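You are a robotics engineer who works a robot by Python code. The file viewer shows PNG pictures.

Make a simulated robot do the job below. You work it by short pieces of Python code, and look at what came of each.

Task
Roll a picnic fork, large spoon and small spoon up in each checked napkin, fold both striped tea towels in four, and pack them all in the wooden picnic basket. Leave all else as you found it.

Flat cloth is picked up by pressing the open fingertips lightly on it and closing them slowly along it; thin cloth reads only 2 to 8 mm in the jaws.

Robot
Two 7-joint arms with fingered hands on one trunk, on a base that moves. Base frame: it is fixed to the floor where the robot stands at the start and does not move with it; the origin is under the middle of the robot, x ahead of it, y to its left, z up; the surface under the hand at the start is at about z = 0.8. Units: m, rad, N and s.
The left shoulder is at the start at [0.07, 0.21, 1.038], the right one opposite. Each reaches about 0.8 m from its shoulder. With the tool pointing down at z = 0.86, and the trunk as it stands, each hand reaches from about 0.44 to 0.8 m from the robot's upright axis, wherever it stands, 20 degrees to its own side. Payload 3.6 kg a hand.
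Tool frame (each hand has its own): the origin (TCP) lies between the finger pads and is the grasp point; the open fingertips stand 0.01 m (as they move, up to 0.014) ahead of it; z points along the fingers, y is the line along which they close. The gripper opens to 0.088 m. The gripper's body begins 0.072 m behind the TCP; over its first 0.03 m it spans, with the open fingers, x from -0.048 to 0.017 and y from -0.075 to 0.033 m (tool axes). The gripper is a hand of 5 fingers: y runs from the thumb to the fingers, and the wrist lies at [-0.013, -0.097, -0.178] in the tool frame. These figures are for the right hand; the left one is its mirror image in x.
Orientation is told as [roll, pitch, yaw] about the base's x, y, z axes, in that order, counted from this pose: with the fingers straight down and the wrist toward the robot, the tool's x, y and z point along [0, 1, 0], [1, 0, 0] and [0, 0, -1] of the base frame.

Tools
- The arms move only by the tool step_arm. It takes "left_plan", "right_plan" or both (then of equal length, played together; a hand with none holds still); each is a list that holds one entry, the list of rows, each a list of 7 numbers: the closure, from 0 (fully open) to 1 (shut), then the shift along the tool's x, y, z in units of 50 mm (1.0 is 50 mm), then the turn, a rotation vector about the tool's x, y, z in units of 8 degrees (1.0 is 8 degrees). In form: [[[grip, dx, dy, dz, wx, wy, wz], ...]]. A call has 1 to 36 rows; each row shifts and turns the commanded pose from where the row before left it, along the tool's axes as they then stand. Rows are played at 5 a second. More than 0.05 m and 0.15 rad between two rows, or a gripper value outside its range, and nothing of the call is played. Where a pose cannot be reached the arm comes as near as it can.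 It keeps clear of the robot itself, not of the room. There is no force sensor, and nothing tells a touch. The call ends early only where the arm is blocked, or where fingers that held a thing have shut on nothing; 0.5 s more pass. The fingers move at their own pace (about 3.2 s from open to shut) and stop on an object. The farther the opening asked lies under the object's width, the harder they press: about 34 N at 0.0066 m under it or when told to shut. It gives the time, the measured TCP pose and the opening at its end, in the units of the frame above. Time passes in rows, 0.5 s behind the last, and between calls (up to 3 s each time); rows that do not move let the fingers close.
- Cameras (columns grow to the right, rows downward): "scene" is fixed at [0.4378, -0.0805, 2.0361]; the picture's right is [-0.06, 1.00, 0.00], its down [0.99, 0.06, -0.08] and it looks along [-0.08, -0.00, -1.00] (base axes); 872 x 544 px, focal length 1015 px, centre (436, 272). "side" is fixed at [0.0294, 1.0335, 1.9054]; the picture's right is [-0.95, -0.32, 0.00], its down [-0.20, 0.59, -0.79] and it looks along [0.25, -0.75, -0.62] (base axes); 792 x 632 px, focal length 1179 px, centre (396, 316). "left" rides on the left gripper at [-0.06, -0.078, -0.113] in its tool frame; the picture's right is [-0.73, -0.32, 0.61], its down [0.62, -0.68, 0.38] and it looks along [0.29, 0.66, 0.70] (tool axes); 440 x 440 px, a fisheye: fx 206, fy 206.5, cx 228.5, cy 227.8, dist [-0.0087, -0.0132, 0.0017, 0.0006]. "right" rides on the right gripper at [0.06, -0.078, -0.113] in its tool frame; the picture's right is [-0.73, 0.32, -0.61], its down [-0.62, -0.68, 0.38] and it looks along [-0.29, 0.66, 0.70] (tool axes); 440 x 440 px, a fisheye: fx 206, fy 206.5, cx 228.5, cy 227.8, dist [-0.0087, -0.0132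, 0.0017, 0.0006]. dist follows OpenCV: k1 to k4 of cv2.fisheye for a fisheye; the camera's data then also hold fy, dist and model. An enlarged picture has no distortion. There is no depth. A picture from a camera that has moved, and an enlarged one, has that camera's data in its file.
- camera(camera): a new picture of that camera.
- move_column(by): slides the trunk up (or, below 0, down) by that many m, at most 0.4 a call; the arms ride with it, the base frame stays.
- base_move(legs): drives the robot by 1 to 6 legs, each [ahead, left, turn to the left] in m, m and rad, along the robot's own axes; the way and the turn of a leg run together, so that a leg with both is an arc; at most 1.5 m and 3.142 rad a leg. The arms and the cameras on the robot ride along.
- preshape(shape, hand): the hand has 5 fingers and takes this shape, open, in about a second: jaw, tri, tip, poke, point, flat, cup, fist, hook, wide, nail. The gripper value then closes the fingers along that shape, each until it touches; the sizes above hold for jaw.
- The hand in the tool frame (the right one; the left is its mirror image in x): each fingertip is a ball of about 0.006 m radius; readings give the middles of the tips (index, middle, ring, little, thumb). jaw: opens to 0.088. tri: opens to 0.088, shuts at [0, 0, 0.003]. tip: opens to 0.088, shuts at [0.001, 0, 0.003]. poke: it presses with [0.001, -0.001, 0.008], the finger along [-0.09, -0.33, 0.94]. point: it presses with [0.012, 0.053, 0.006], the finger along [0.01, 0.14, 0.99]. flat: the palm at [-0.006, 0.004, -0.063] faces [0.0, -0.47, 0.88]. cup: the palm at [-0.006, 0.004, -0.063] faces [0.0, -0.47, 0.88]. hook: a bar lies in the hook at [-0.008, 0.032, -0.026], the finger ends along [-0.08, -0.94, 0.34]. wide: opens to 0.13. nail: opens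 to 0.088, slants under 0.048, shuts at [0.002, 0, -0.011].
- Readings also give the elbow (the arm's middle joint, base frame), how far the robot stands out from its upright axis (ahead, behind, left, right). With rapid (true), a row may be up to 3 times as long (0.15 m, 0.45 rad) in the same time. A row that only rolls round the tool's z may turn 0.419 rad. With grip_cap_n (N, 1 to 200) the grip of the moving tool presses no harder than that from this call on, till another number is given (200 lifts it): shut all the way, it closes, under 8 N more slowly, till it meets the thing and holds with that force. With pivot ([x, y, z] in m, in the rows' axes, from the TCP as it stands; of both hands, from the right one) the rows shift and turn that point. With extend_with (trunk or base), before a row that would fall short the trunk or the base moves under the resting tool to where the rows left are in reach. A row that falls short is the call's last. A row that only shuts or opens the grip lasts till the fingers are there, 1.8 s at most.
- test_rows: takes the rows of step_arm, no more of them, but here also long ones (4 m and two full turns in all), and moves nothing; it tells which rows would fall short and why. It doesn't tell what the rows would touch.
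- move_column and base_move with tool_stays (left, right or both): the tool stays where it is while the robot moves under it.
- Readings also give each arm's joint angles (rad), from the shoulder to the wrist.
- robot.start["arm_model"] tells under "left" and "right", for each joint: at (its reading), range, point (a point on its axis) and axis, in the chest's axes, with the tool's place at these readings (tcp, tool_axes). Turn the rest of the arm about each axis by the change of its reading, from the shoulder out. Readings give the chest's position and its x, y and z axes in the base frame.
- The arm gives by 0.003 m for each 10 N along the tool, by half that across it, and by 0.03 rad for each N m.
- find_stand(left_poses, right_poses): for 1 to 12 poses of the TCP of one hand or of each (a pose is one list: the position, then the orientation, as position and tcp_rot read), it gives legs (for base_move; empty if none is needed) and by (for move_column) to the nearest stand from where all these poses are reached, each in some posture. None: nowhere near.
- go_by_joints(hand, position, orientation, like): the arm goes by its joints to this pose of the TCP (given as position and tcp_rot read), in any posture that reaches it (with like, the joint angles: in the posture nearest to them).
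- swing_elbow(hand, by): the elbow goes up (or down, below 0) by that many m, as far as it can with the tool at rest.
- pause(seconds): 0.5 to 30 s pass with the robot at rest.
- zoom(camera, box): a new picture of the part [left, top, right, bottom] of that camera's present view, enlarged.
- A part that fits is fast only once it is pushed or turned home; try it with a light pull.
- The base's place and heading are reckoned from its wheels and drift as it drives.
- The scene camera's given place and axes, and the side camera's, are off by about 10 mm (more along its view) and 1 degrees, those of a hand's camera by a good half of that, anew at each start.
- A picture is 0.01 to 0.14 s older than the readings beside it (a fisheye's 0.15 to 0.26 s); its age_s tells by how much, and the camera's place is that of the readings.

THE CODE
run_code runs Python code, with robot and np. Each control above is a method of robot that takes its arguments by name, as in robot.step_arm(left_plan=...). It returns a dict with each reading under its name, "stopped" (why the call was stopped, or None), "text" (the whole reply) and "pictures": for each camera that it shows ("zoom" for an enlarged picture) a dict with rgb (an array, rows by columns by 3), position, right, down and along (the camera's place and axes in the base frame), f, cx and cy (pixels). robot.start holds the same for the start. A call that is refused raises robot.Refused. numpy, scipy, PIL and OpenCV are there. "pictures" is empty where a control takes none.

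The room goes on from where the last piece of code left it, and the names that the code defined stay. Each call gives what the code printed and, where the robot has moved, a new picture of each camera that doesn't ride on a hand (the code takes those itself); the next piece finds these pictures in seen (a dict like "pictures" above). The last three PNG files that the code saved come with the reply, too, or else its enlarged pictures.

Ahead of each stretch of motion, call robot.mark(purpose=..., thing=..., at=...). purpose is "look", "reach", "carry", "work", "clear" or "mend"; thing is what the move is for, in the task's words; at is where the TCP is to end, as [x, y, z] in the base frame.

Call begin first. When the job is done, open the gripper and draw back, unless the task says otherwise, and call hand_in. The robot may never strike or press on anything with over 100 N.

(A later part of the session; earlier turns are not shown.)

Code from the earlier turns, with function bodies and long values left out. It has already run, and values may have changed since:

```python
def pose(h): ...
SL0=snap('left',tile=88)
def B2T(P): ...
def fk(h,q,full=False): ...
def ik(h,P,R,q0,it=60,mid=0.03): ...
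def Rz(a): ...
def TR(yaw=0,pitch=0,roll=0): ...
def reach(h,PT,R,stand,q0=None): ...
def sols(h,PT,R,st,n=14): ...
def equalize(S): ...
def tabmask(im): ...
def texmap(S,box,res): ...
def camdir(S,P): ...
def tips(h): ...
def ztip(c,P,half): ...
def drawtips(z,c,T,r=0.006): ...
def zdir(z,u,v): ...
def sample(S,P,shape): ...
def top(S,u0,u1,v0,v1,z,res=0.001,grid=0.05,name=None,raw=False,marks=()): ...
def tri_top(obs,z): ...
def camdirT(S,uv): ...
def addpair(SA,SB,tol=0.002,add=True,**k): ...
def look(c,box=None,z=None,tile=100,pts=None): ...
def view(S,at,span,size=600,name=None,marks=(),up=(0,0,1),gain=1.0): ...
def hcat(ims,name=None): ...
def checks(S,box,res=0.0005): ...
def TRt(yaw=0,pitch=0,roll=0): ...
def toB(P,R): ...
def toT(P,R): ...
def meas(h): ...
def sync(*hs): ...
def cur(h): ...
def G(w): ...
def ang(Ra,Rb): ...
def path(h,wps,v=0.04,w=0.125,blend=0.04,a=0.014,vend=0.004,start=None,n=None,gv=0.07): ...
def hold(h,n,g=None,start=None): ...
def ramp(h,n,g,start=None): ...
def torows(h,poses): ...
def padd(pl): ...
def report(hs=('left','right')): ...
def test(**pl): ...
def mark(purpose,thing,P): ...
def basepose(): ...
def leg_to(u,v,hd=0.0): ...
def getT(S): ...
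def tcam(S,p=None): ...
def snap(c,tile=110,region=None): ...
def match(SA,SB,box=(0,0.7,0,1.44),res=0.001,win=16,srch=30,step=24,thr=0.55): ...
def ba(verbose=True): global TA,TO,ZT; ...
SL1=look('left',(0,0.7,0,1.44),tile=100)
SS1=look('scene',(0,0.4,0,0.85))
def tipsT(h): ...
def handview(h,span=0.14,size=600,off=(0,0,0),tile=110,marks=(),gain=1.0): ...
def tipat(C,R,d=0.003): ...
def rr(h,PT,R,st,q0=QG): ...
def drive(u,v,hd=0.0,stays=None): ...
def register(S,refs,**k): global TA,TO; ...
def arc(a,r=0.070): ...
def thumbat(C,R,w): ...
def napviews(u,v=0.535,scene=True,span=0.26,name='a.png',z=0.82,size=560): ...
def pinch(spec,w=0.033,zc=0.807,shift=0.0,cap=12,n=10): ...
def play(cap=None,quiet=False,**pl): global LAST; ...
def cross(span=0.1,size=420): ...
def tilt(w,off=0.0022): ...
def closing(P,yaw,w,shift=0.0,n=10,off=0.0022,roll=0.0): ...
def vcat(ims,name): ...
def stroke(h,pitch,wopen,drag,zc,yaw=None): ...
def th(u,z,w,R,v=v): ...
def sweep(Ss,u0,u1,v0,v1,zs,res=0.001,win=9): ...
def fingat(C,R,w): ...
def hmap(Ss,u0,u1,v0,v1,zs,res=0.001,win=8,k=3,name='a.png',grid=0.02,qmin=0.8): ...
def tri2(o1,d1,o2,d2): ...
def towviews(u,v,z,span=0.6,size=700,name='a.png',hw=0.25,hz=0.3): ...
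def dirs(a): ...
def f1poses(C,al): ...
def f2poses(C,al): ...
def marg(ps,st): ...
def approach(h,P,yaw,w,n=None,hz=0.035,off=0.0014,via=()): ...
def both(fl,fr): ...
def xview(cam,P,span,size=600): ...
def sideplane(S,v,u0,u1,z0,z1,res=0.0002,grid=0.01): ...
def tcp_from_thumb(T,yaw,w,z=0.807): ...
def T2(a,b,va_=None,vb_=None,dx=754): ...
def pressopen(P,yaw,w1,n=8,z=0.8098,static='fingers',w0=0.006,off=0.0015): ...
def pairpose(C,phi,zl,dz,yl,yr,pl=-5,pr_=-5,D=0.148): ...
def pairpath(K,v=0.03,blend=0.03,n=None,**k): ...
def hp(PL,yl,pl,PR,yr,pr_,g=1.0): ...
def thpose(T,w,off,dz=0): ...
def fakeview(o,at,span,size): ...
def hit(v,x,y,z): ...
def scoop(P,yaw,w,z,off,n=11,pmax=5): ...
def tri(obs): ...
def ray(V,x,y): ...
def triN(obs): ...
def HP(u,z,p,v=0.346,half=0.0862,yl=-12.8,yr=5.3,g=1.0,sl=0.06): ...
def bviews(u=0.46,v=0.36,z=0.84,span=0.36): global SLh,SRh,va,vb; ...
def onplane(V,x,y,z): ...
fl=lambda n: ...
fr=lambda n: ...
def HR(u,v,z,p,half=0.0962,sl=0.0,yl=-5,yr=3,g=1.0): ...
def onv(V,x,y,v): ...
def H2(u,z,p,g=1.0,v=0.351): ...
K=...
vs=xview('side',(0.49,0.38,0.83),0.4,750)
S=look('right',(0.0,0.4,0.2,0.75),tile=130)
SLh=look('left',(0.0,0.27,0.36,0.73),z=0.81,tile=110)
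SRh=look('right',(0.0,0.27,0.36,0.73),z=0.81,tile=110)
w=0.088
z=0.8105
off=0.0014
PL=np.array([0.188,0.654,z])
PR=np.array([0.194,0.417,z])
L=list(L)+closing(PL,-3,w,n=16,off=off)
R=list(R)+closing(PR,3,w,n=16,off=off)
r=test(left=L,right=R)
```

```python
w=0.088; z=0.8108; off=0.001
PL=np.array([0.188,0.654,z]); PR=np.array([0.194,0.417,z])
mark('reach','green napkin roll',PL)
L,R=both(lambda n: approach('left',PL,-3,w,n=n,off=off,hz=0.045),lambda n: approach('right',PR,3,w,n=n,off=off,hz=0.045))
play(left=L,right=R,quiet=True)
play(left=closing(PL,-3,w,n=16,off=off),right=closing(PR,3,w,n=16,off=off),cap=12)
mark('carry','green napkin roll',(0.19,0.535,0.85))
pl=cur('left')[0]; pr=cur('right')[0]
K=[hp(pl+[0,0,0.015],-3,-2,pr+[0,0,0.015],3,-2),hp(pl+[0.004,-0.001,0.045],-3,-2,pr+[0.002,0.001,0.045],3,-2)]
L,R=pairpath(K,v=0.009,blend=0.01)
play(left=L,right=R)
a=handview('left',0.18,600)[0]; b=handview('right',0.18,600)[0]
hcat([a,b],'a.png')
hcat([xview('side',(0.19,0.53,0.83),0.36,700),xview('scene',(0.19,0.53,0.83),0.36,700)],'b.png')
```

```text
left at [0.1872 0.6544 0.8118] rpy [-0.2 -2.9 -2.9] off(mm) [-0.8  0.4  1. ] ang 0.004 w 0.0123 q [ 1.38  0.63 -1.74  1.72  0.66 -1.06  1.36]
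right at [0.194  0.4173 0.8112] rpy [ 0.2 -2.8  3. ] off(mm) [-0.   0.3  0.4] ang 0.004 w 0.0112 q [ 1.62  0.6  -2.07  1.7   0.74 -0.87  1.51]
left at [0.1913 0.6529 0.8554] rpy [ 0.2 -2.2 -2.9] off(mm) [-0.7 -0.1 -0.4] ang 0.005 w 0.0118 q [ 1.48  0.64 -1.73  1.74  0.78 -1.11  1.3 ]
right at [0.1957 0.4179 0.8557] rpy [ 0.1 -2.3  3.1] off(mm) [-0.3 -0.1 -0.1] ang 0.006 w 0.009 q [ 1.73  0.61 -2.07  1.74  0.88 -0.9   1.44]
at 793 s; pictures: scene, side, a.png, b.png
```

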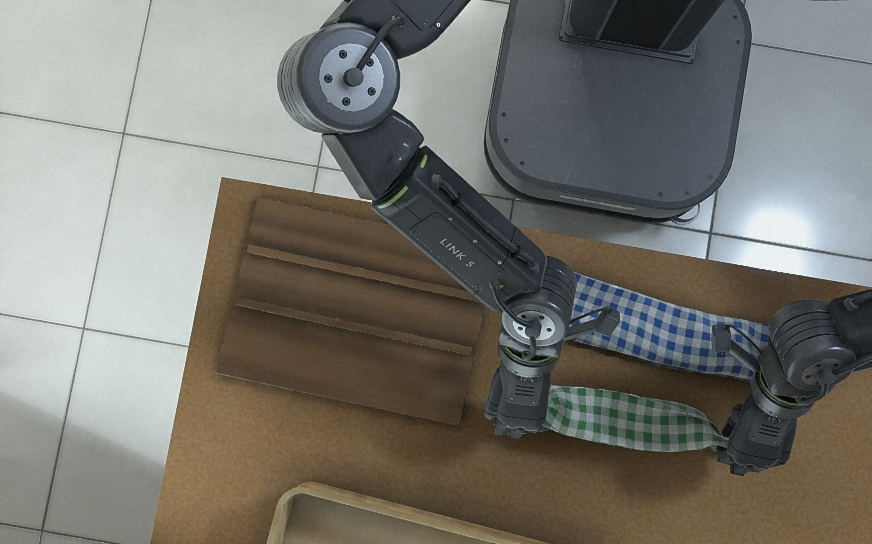

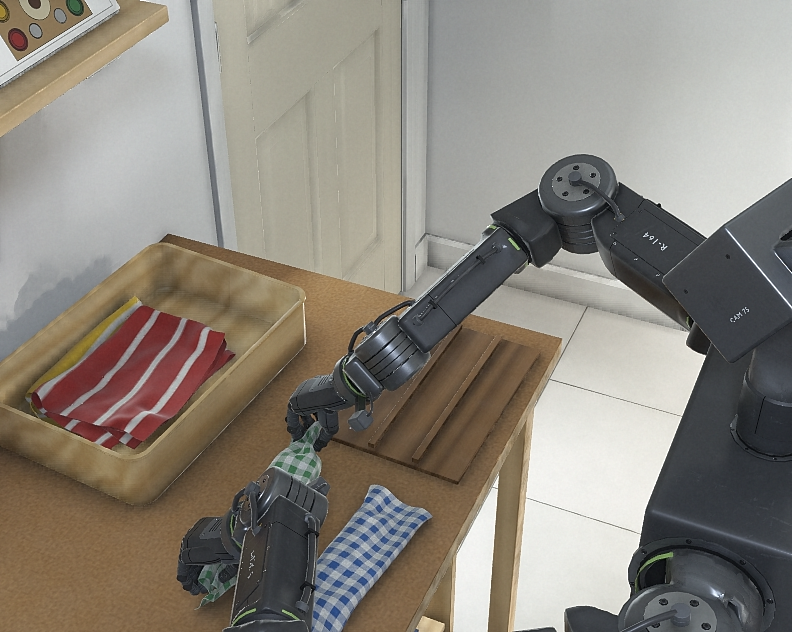

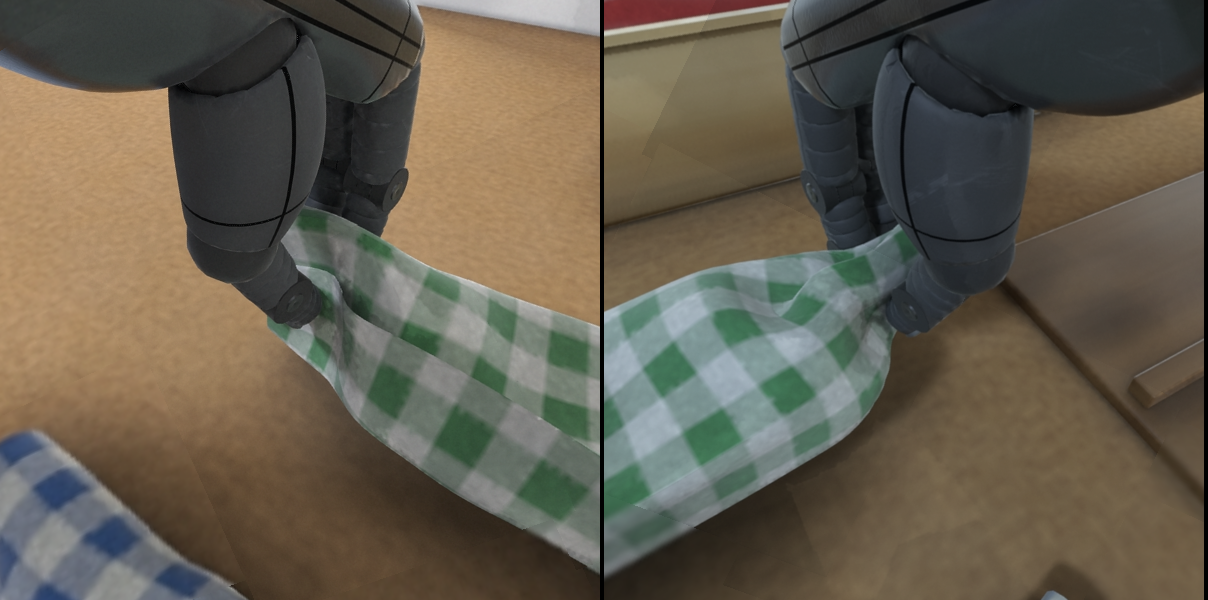

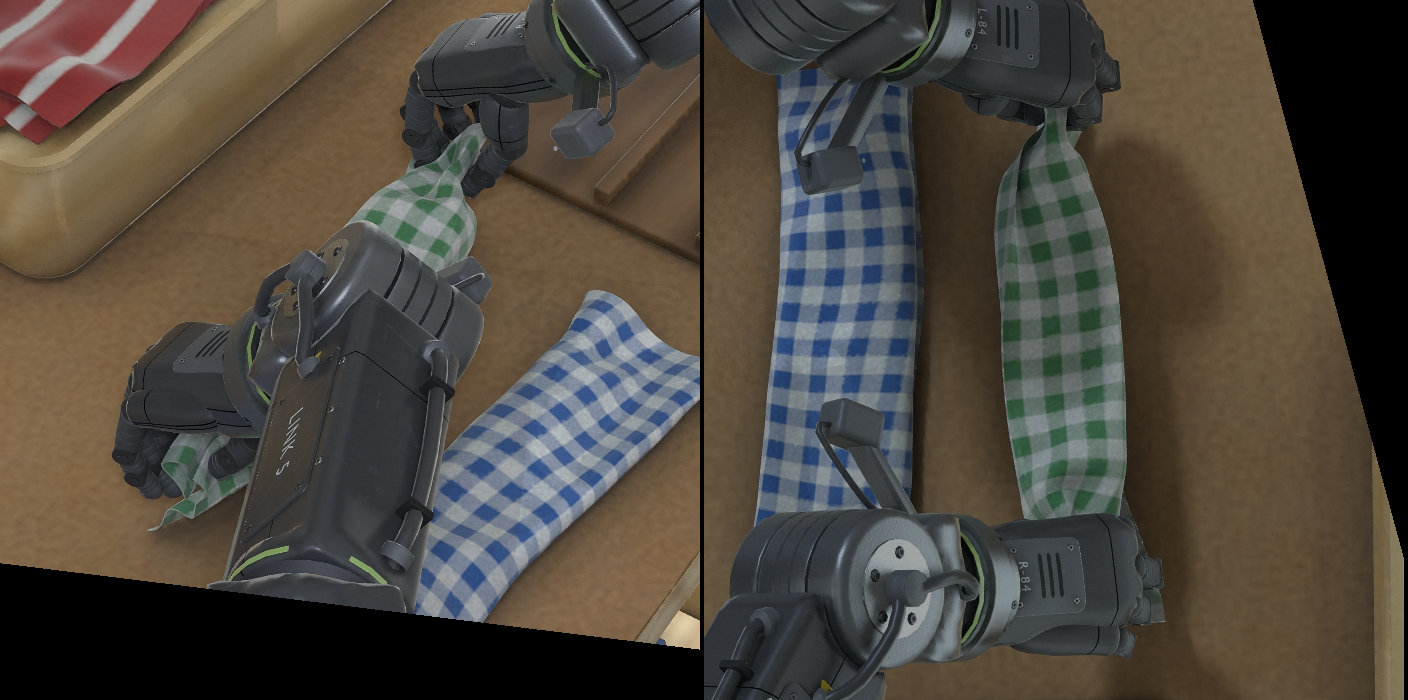

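```python
def H3(u,v,z,p,g=1.0,half=0.1175,sl=0.0,yl=-3,yr=3): return HR(u,v,z,p,half=half,sl=sl,yl=yl,yr=yr,g=g)
mark('carry','green napkin roll',(0.26,0.535,1.0))
K=[H3(0.205,0.5354,0.92,-2,sl=0.0),H3(0.26,0.5354,1.0,-3,sl=0.06,yl=-6,yr=0)]
L,R=pairpath(K,v=0.018,blend=0.03)
r=test(left=L,right=R); print(len(L),r['text'][:40])
if 'every row' in r['text']: play(left=L,right=R)
SLh=look('left',(0.2,0.32,0.38,0.69),z=0.96,tile=130)
SRh=look('right',(0.2,0.32,0.38,0.69),z=0.96,tile=130)
va=view(SLh,(0.26,0.56,0.96),0.28,750); vb=view(SRh,(0.26,0.51,0.96),0.28,750); hcat([va,vb],'a.png')
hcat([xview('side',(0.26,0.53,0.96),0.36,700),xview('scene',(0.26,0.53,0.96),0.36,700)],'b.png')
```

```text
test n=13: every row is in reach
left fingertips at the last pose, as now bent (base frame): [[0.578, 0.262, 0.998], [0.581, 0.276, 0.999], [0.58, 0.29, 1.001], [0.584, 0.302, 1.011], [0.565, 0.268, 1.0]]
right fingertips at the last pose, as now bent (base frame): [[0.542, 0.041, 0.998], [0.54, 0.027, 0.998], [0.536, 0.012, 1.0], [0.533, 0.0, 1.011], [0.526, 0.038, 0.999]]
13 every row is in reach
left fingertips at
left at [0.2664 0.6526 1.    ] rpy [ 0.2 -3.  -5.9] off(mm) [-0.7 -0.3  0. ] ang 0.005 w 0.0118 q [ 1.7   0.52 -1.59  1.41  1.14 -1.15  0.89]
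right at [0.253 0.418 1.   ] rpy [ 0.2 -3.1  0.2] off(mm) [0.  0.1 0. ] ang 0.005 w 0.0092 q [ 1.93  0.54 -1.94  1.5   1.27 -1.02  1.1 ]
at 796 s; pictures: scene, side, a.png, b.png
```

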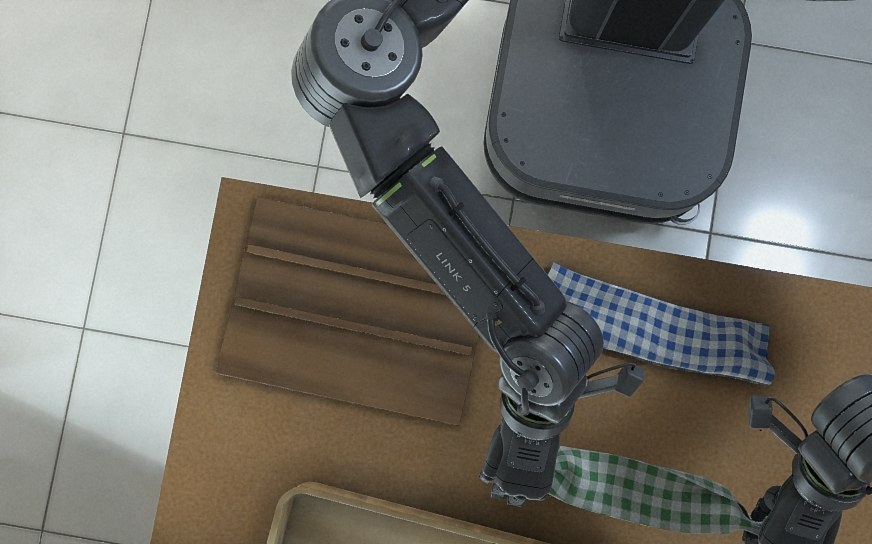

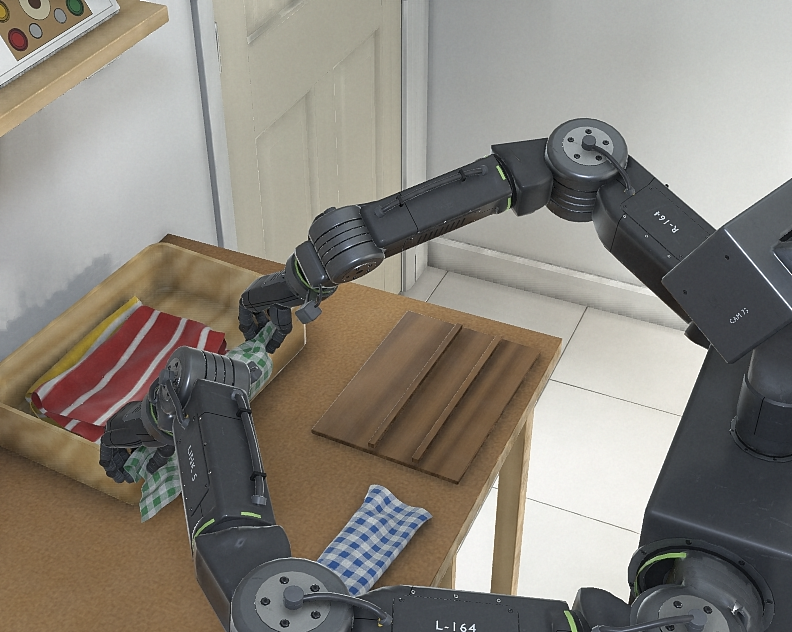

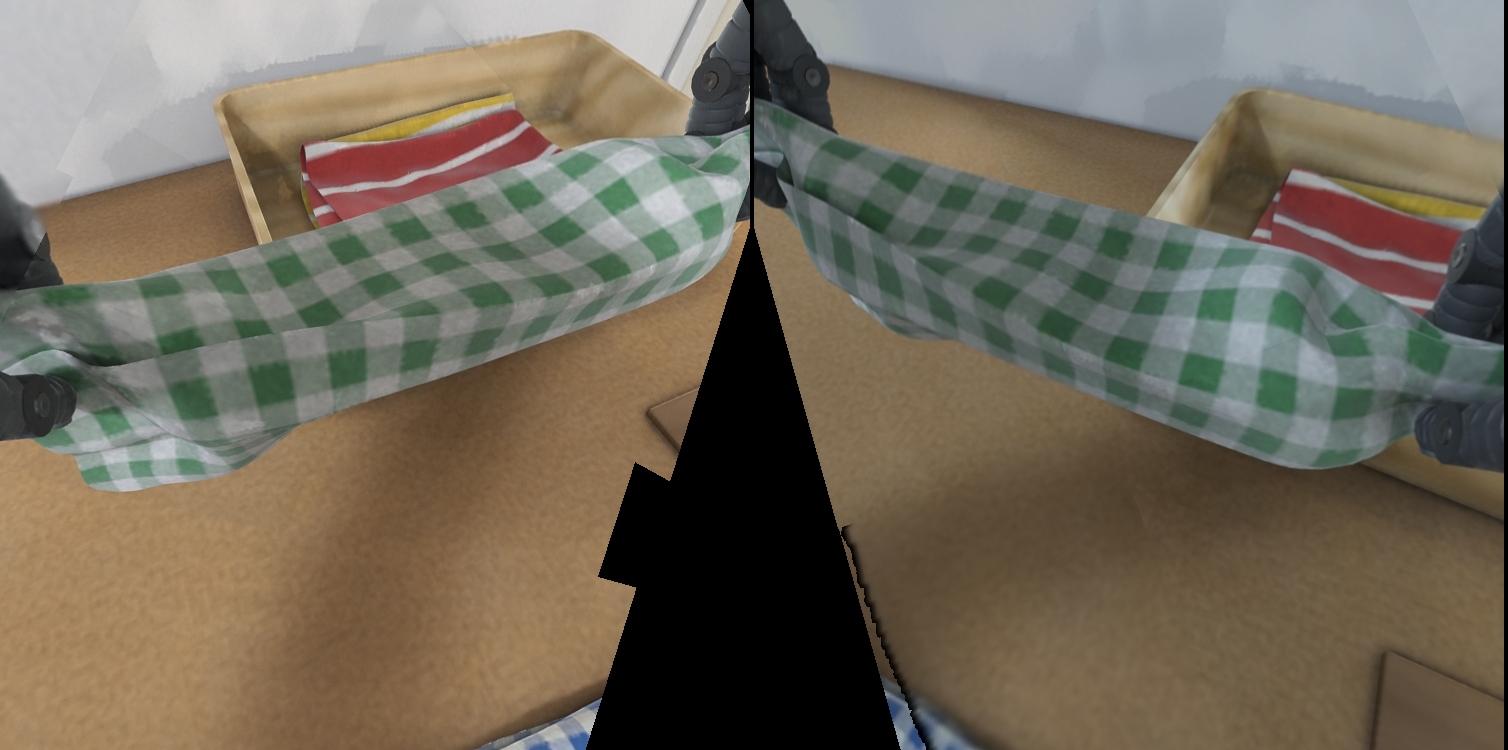

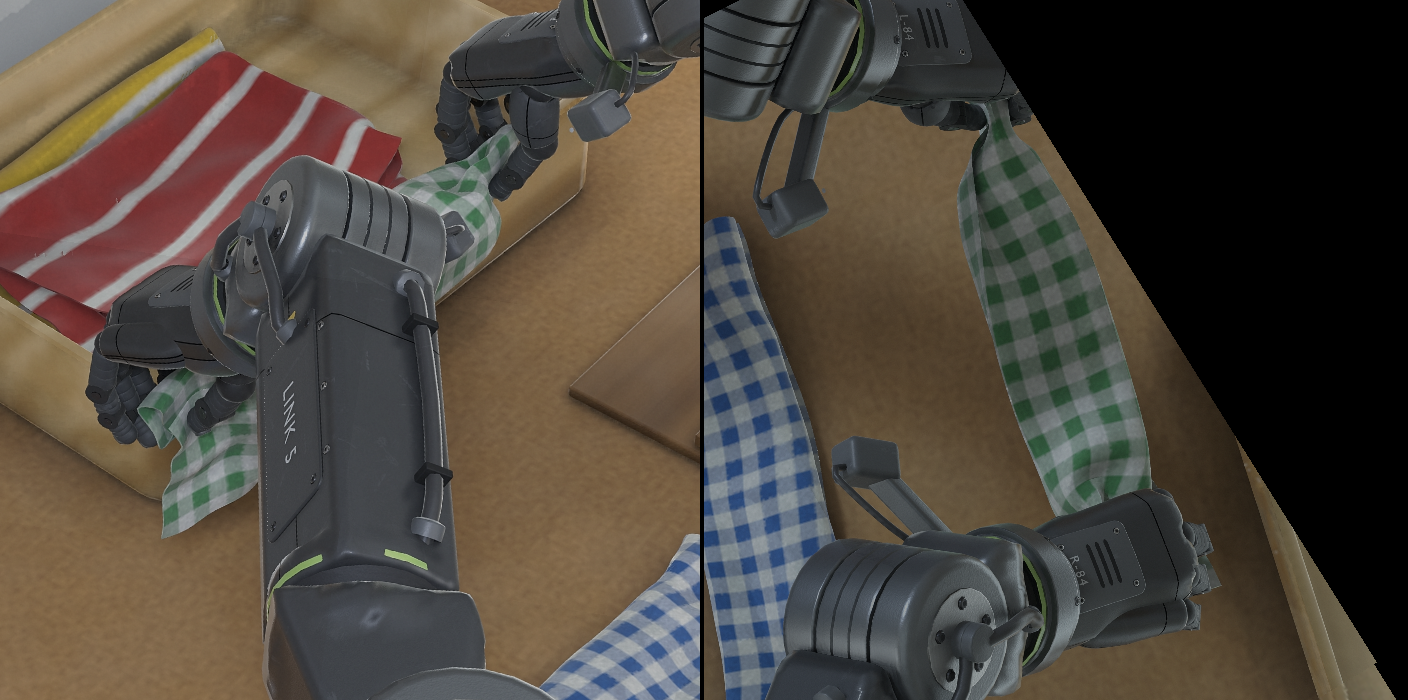

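```python
sv=xview('side',(0.26,0.53,0.96),0.36,700)
print('tail left corner',triN([(va,(85,487)),(sv,(165,538))]))
mark('carry','green napkin roll',(0.445,0.355,1.0))
drive(-0.21,0.367,0.0); sync()
S=look('right',(0.0,0.33,0.05,0.45),tile=130)
try: register(S,[SL1,SL0,SS1],srch=15)
except Exception as e: print('reg',e)
sync(); print(basepose()); report()
vs=xview('side',(0.45,0.36,0.93),0.4,750); hcat([vs],'b.png')
```

```text
tail left corner (array([0.2707, 0.6721, 0.9368]), [0.0033, 0.0033])
drive None [-0.2091  0.3666  0.0012] 812.9
right left 49 49 shift [-0.0011 -0.0034] sd [0.0003 0.0002] score 0.79
right left 11 11 shift [-0.0019 -0.0028] sd [0.0001 0.0002] score 0.76
right scene 43 43 shift [-0.0016 -0.0035] sd [0.0001 0.0003] score 0.78
registered: shift [-0.0014 -0.0034] turn 0.0002 n 103
[-0.2105  0.3632  0.0014]
left at [0.4512 0.4751 1.0005] rpy [ 0.2 -3.1 -5.7] off(mm) [0. 0. 0.] ang 0.000 w 0.0118 q [ 1.7   0.52 -1.59  1.41  1.14 -1.15  0.89]
right at [0.4386 0.2404 1.0006] rpy [ 0.2 -3.2  0.4] off(mm) [0. 0. 0.] ang 0.000 w 0.0092 q [ 1.93  0.54 -1.94  1.5   1.27 -1.02  1.1 ]
at 813 s; pictures: scene, side, b.png
```

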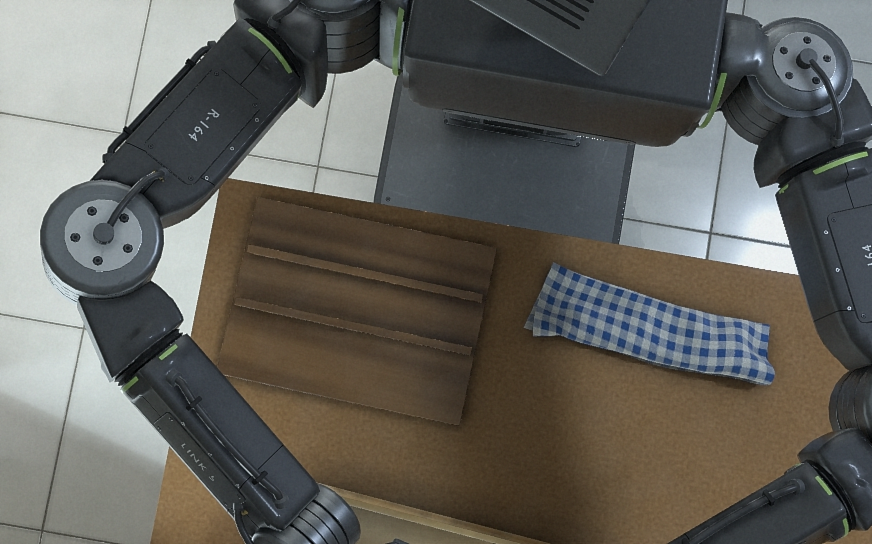

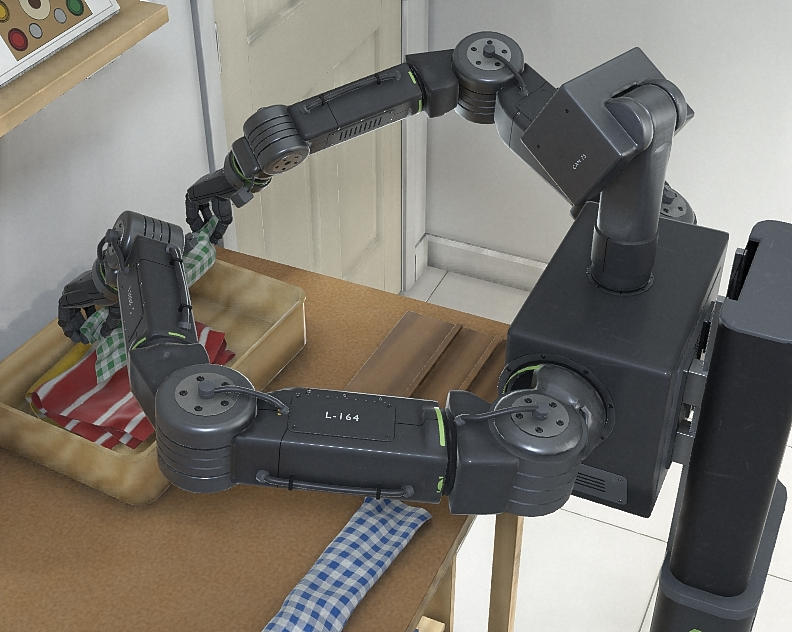

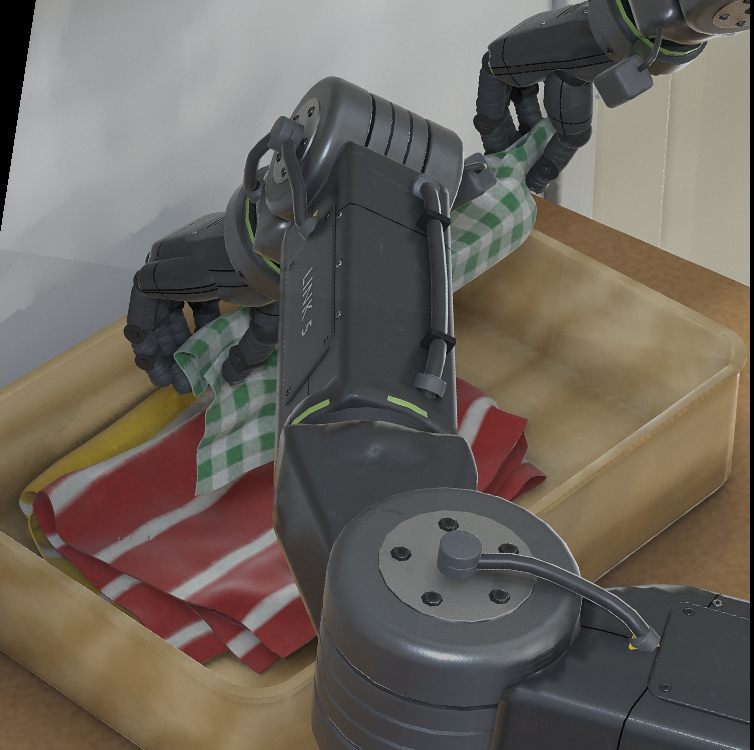

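```python
def H4(u,z,p,g=1.0,half=0.1173): return H3(u,0.3577,z,p,g=g,half=half,sl=0.06,yl=-6,yr=0)
mark('carry','green napkin roll',(0.442,0.358,0.834))
K=[H4(0.492,0.94,-3),H4(0.503,0.893,-2),H4(0.470,0.862,-1),H4(0.446,0.843,0),H4(0.443,0.834,0)]
L,R=pairpath(K,v=0.014,blend=0.012)
r=test(left=L,right=R); print(len(L),r['text'][:40])
if 'every row' in r['text']: play(left=L,right=R)
SLh=look('left',(0.39,0.55,0.2,0.52),z=0.83,tile=130)
SRh=look('right',(0.39,0.55,0.2,0.52),z=0.83,tile=130)
va=view(SLh,(0.46,0.39,0.83),0.26,750); vb=view(SRh,(0.46,0.33,0.83),0.26,750); hcat([va,vb],'a.png')
vs=xview('side',(0.46,0.38,0.84),0.36,750); hcat([vs],'b.png')
```

```text
test n=19: every row is in reach
left fingertips at the last pose, as now bent (base frame): [[0.745, 0.069, 0.831], [0.748, 0.083, 0.832], [0.747, 0.097, 0.834], [0.751, 0.109, 0.844], [0.732, 0.076, 0.834]]
right fingertips at the last pose, as now bent (base frame): [[0.708, -0.152, 0.831], [0.706, -0.166, 0.831], [0.702, -0.18, 0.833], [0.7, -0.192, 0.844], [0.693, -0.154, 0.833]]
19 every row is in reach
left fingertips at
left at [0.4505 0.475  0.8341] rpy [-0.1  0.1 -6. ] off(mm) [ 0.4 -0.   0.1] ang 0.003 w 0.0118 q [ 1.43  0.48 -1.69  1.31  0.96 -0.92  0.97]
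right at [0.4365 0.2405 0.8343] rpy [0.2 0.1 0. ] off(mm) [0.6 0.1 0.3] ang 0.004 w 0.0092 q [ 1.64  0.48 -2.04  1.41  1.03 -0.83  1.28]
at 817 s; pictures: scene, side, a.png, b.png
```

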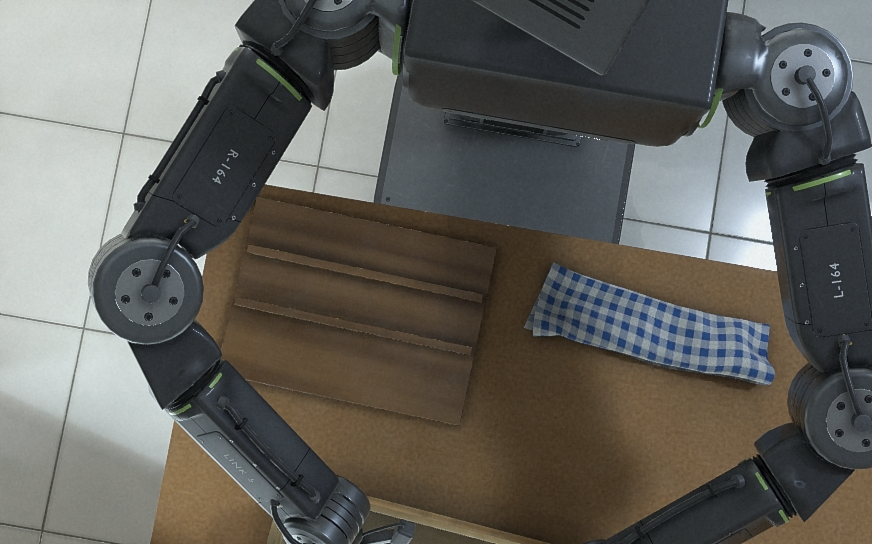

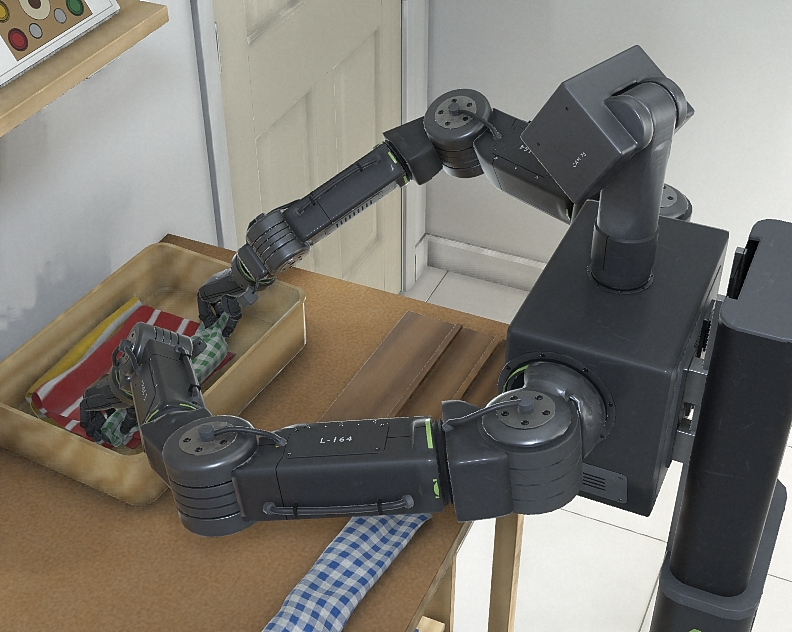

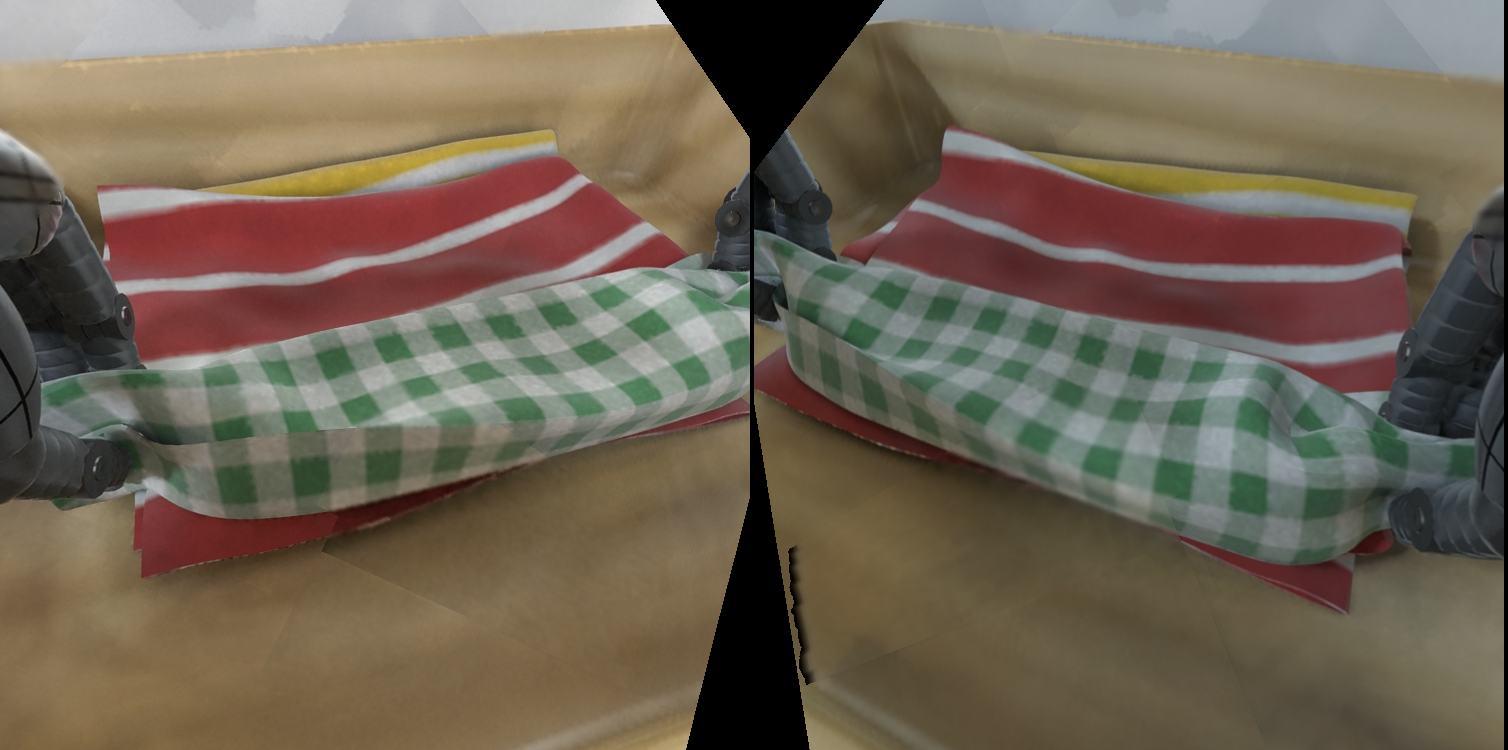

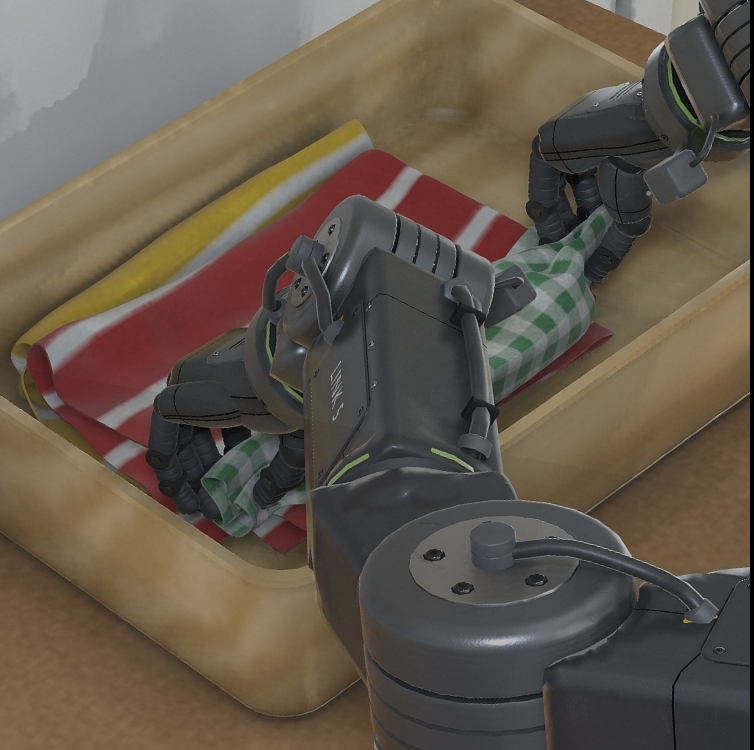

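```python
mark('clear','green napkin roll',(0.43,0.358,0.96))
K=[H4(0.443,0.835,0,g=G(0.03)),H4(0.443,0.840,0,g=G(0.072))]
L,R=pairpath(K,v=0.003,blend=0.002,n=13)
play(left=L,right=R)
K=[H4(0.443,0.88,0,g=G(0.078)),H4(0.43,0.96,-2,g=G(0.085))]
L,R=pairpath(K,v=0.022,blend=0.025)
play(left=L,right=R)
SLh=look('left',(0.36,0.63,0.18,0.54),z=0.82,tile=110)
SRh=look('right',(0.36,0.63,0.18,0.54),z=0.82,tile=110)
top(SLh,0.33,0.66,0.15,0.57,0.825,0.0005,0.02,'a.png')
top(SRh,0.33,0.66,0.15,0.57,0.825,0.0005,0.02,'b.png')
vs=xview('side',(0.47,0.38,0.83),0.4,750); hcat([vs],'c.png')
```

```text
left at [0.4506 0.4745 0.8401] rpy [-0.1  0.1 -6. ] off(mm) [ 0.6 -0.5  0.1] ang 0.003 w 0.0703 q [ 1.44  0.48 -1.68  1.31  0.97 -0.93  0.97]
right at [0.4362 0.2405 0.8393] rpy [0.2 0.1 0. ] off(mm) [ 0.3  0.1 -0.7] ang 0.004 w 0.0717 q [ 1.65  0.48 -2.03  1.41  1.04 -0.84  1.27]
left at [0.4374 0.4745 0.9595] rpy [ 0.1 -1.9 -5.9] off(mm) [ 0.3 -0.5 -0.5] ang 0.004 w 0.084 q [ 1.62  0.56 -1.6   1.48  1.08 -1.13  0.95]
right at [0.4231 0.2405 0.9595] rpy [ 0.1 -1.9  0.1] off(mm) [ 0.1  0.1 -0.5] ang 0.004 w 0.0815 q [ 1.87  0.56 -1.96  1.58  1.18 -1.    1.19]
at 825 s; pictures: scene, side, a.png, b.png, c.png
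```

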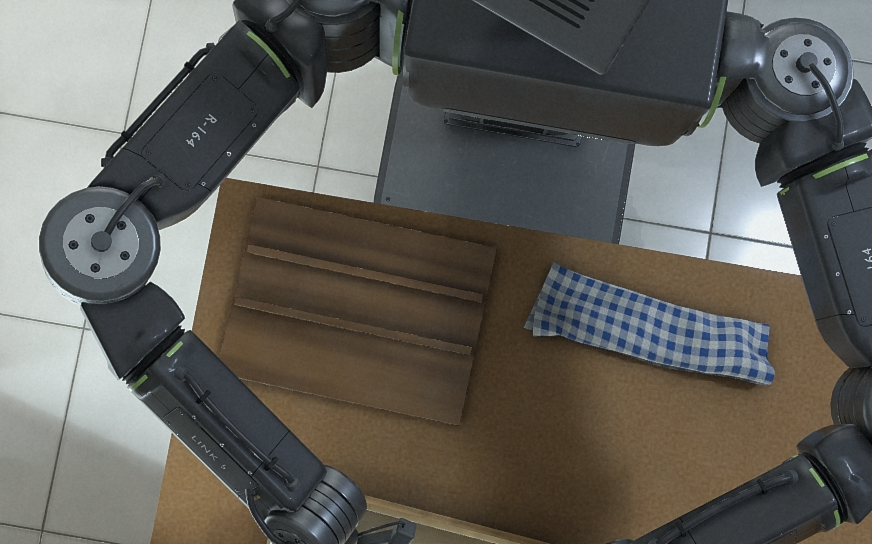

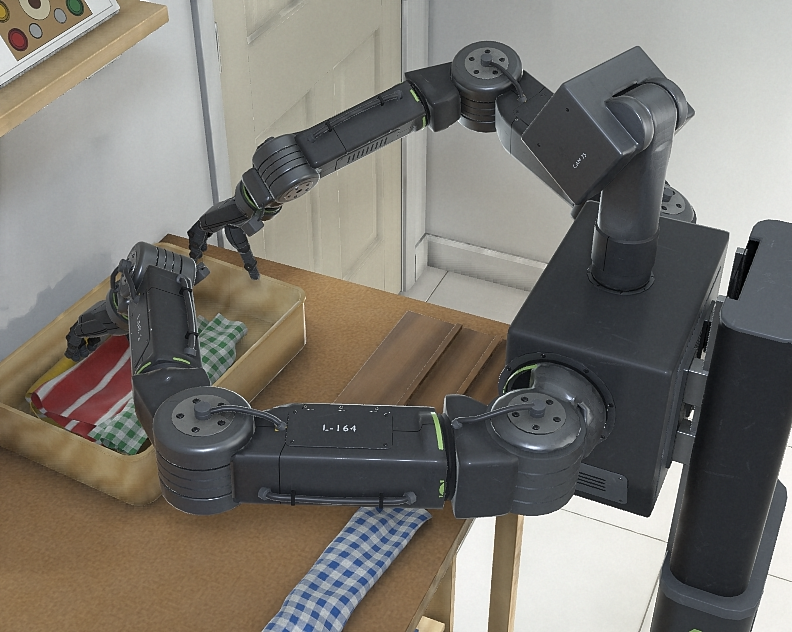

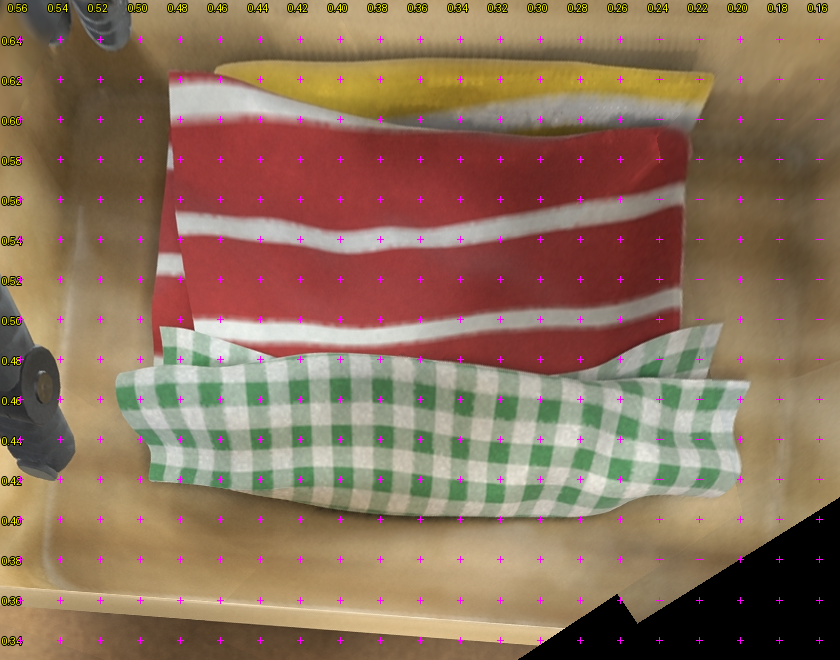

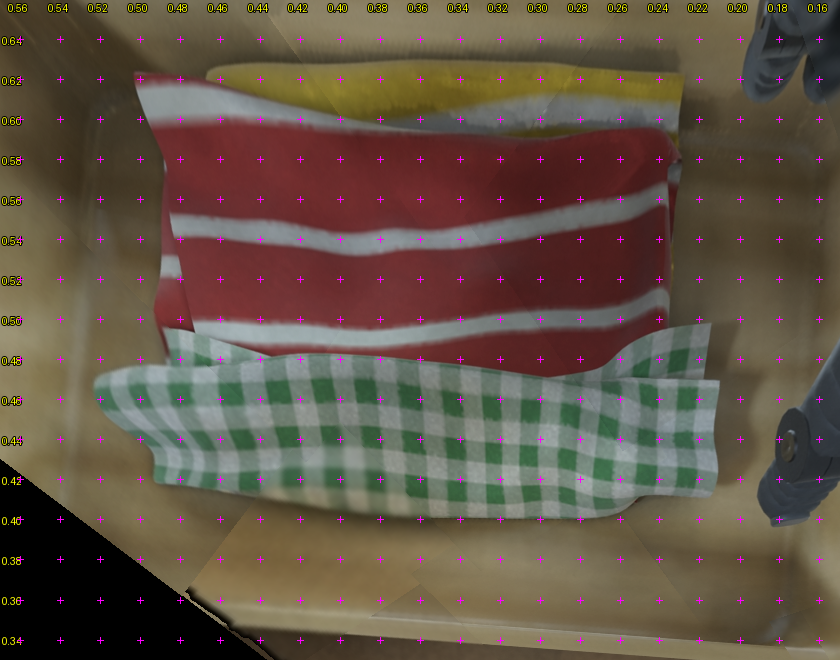

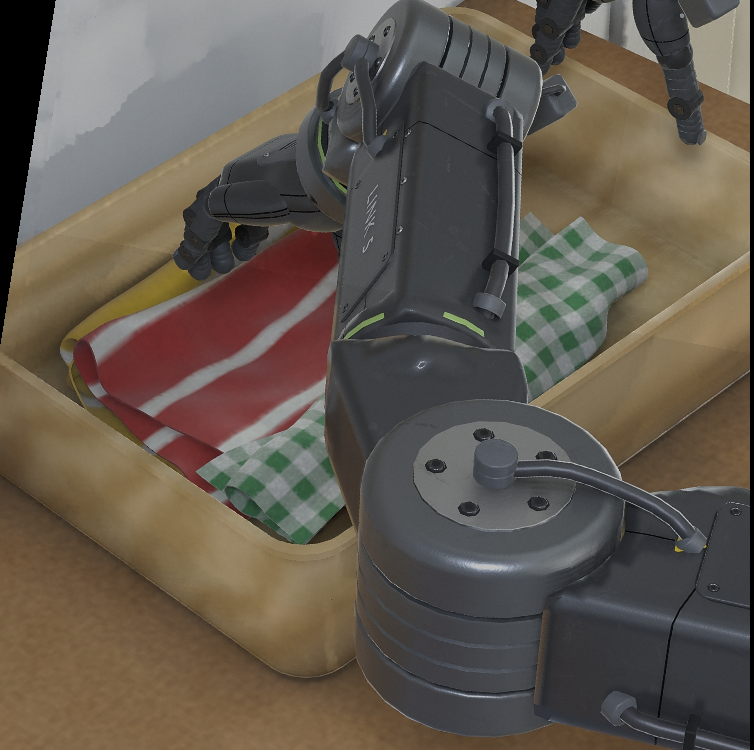

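```python
mark('reach','blue napkin roll',(0.12,0.56,0.92))
drive(-0.47,0.565,0.0); sync()
S=look('right',(0.0,0.4,0.2,0.75),tile=130)
try: register(S,[SL1,SL0,SS1],srch=15)
except Exception as e: print('reg',e)
sync(); print(basepose()); report()
SLh=look('left',(0.0,0.18,0.38,0.74),z=0.81,tile=110)
SRh=look('right',(0.0,0.18,0.38,0.74),z=0.81,tile=110)
top(SLh,-0.02,0.18,0.34,0.76,0.806,0.0004,0.01,'a.png')
top(SRh,-0.02,0.18,0.34,0.76,0.806,0.0004,0.01,'b.png')
hmap([SLh,SRh],0.01,0.15,0.39,0.73,np.arange(0.80,0.84,0.001),name='c.png')
```

```text
drive None [-0.4711  0.566  -0.0006] 827.3
right left 106 106 shift [0.0024 0.0001] sd [0.0017 0.0025] score 0.78
right left 105 98 shift [0.0024 0.0008] sd [0.0015 0.0015] score 0.81
right scene 45 42 shift [-0.0005 -0.0029] sd [0.0005 0.0011] score 0.74
registered: shift [ 0.0019 -0.0001] turn -0.0024 n 246
[-0.4693  0.5679 -0.003 ]
left at [0.1809 0.6782 0.9593] rpy [ 0.1 -1.9 -6. ] off(mm) [0. 0. 0.] ang 0.000 w 0.084 q [ 1.62  0.56 -1.6   1.48  1.08 -1.13  0.95]
right at [0.1665 0.4441 0.9595] rpy [ 0.1 -1.9  0. ] off(mm) [0. 0. 0.] ang 0.000 w 0.0815 q [ 1.87  0.56 -1.96  1.58  1.19 -1.    1.19]
at 827 s; pictures: scene, side, a.png, b.png, c.png
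```

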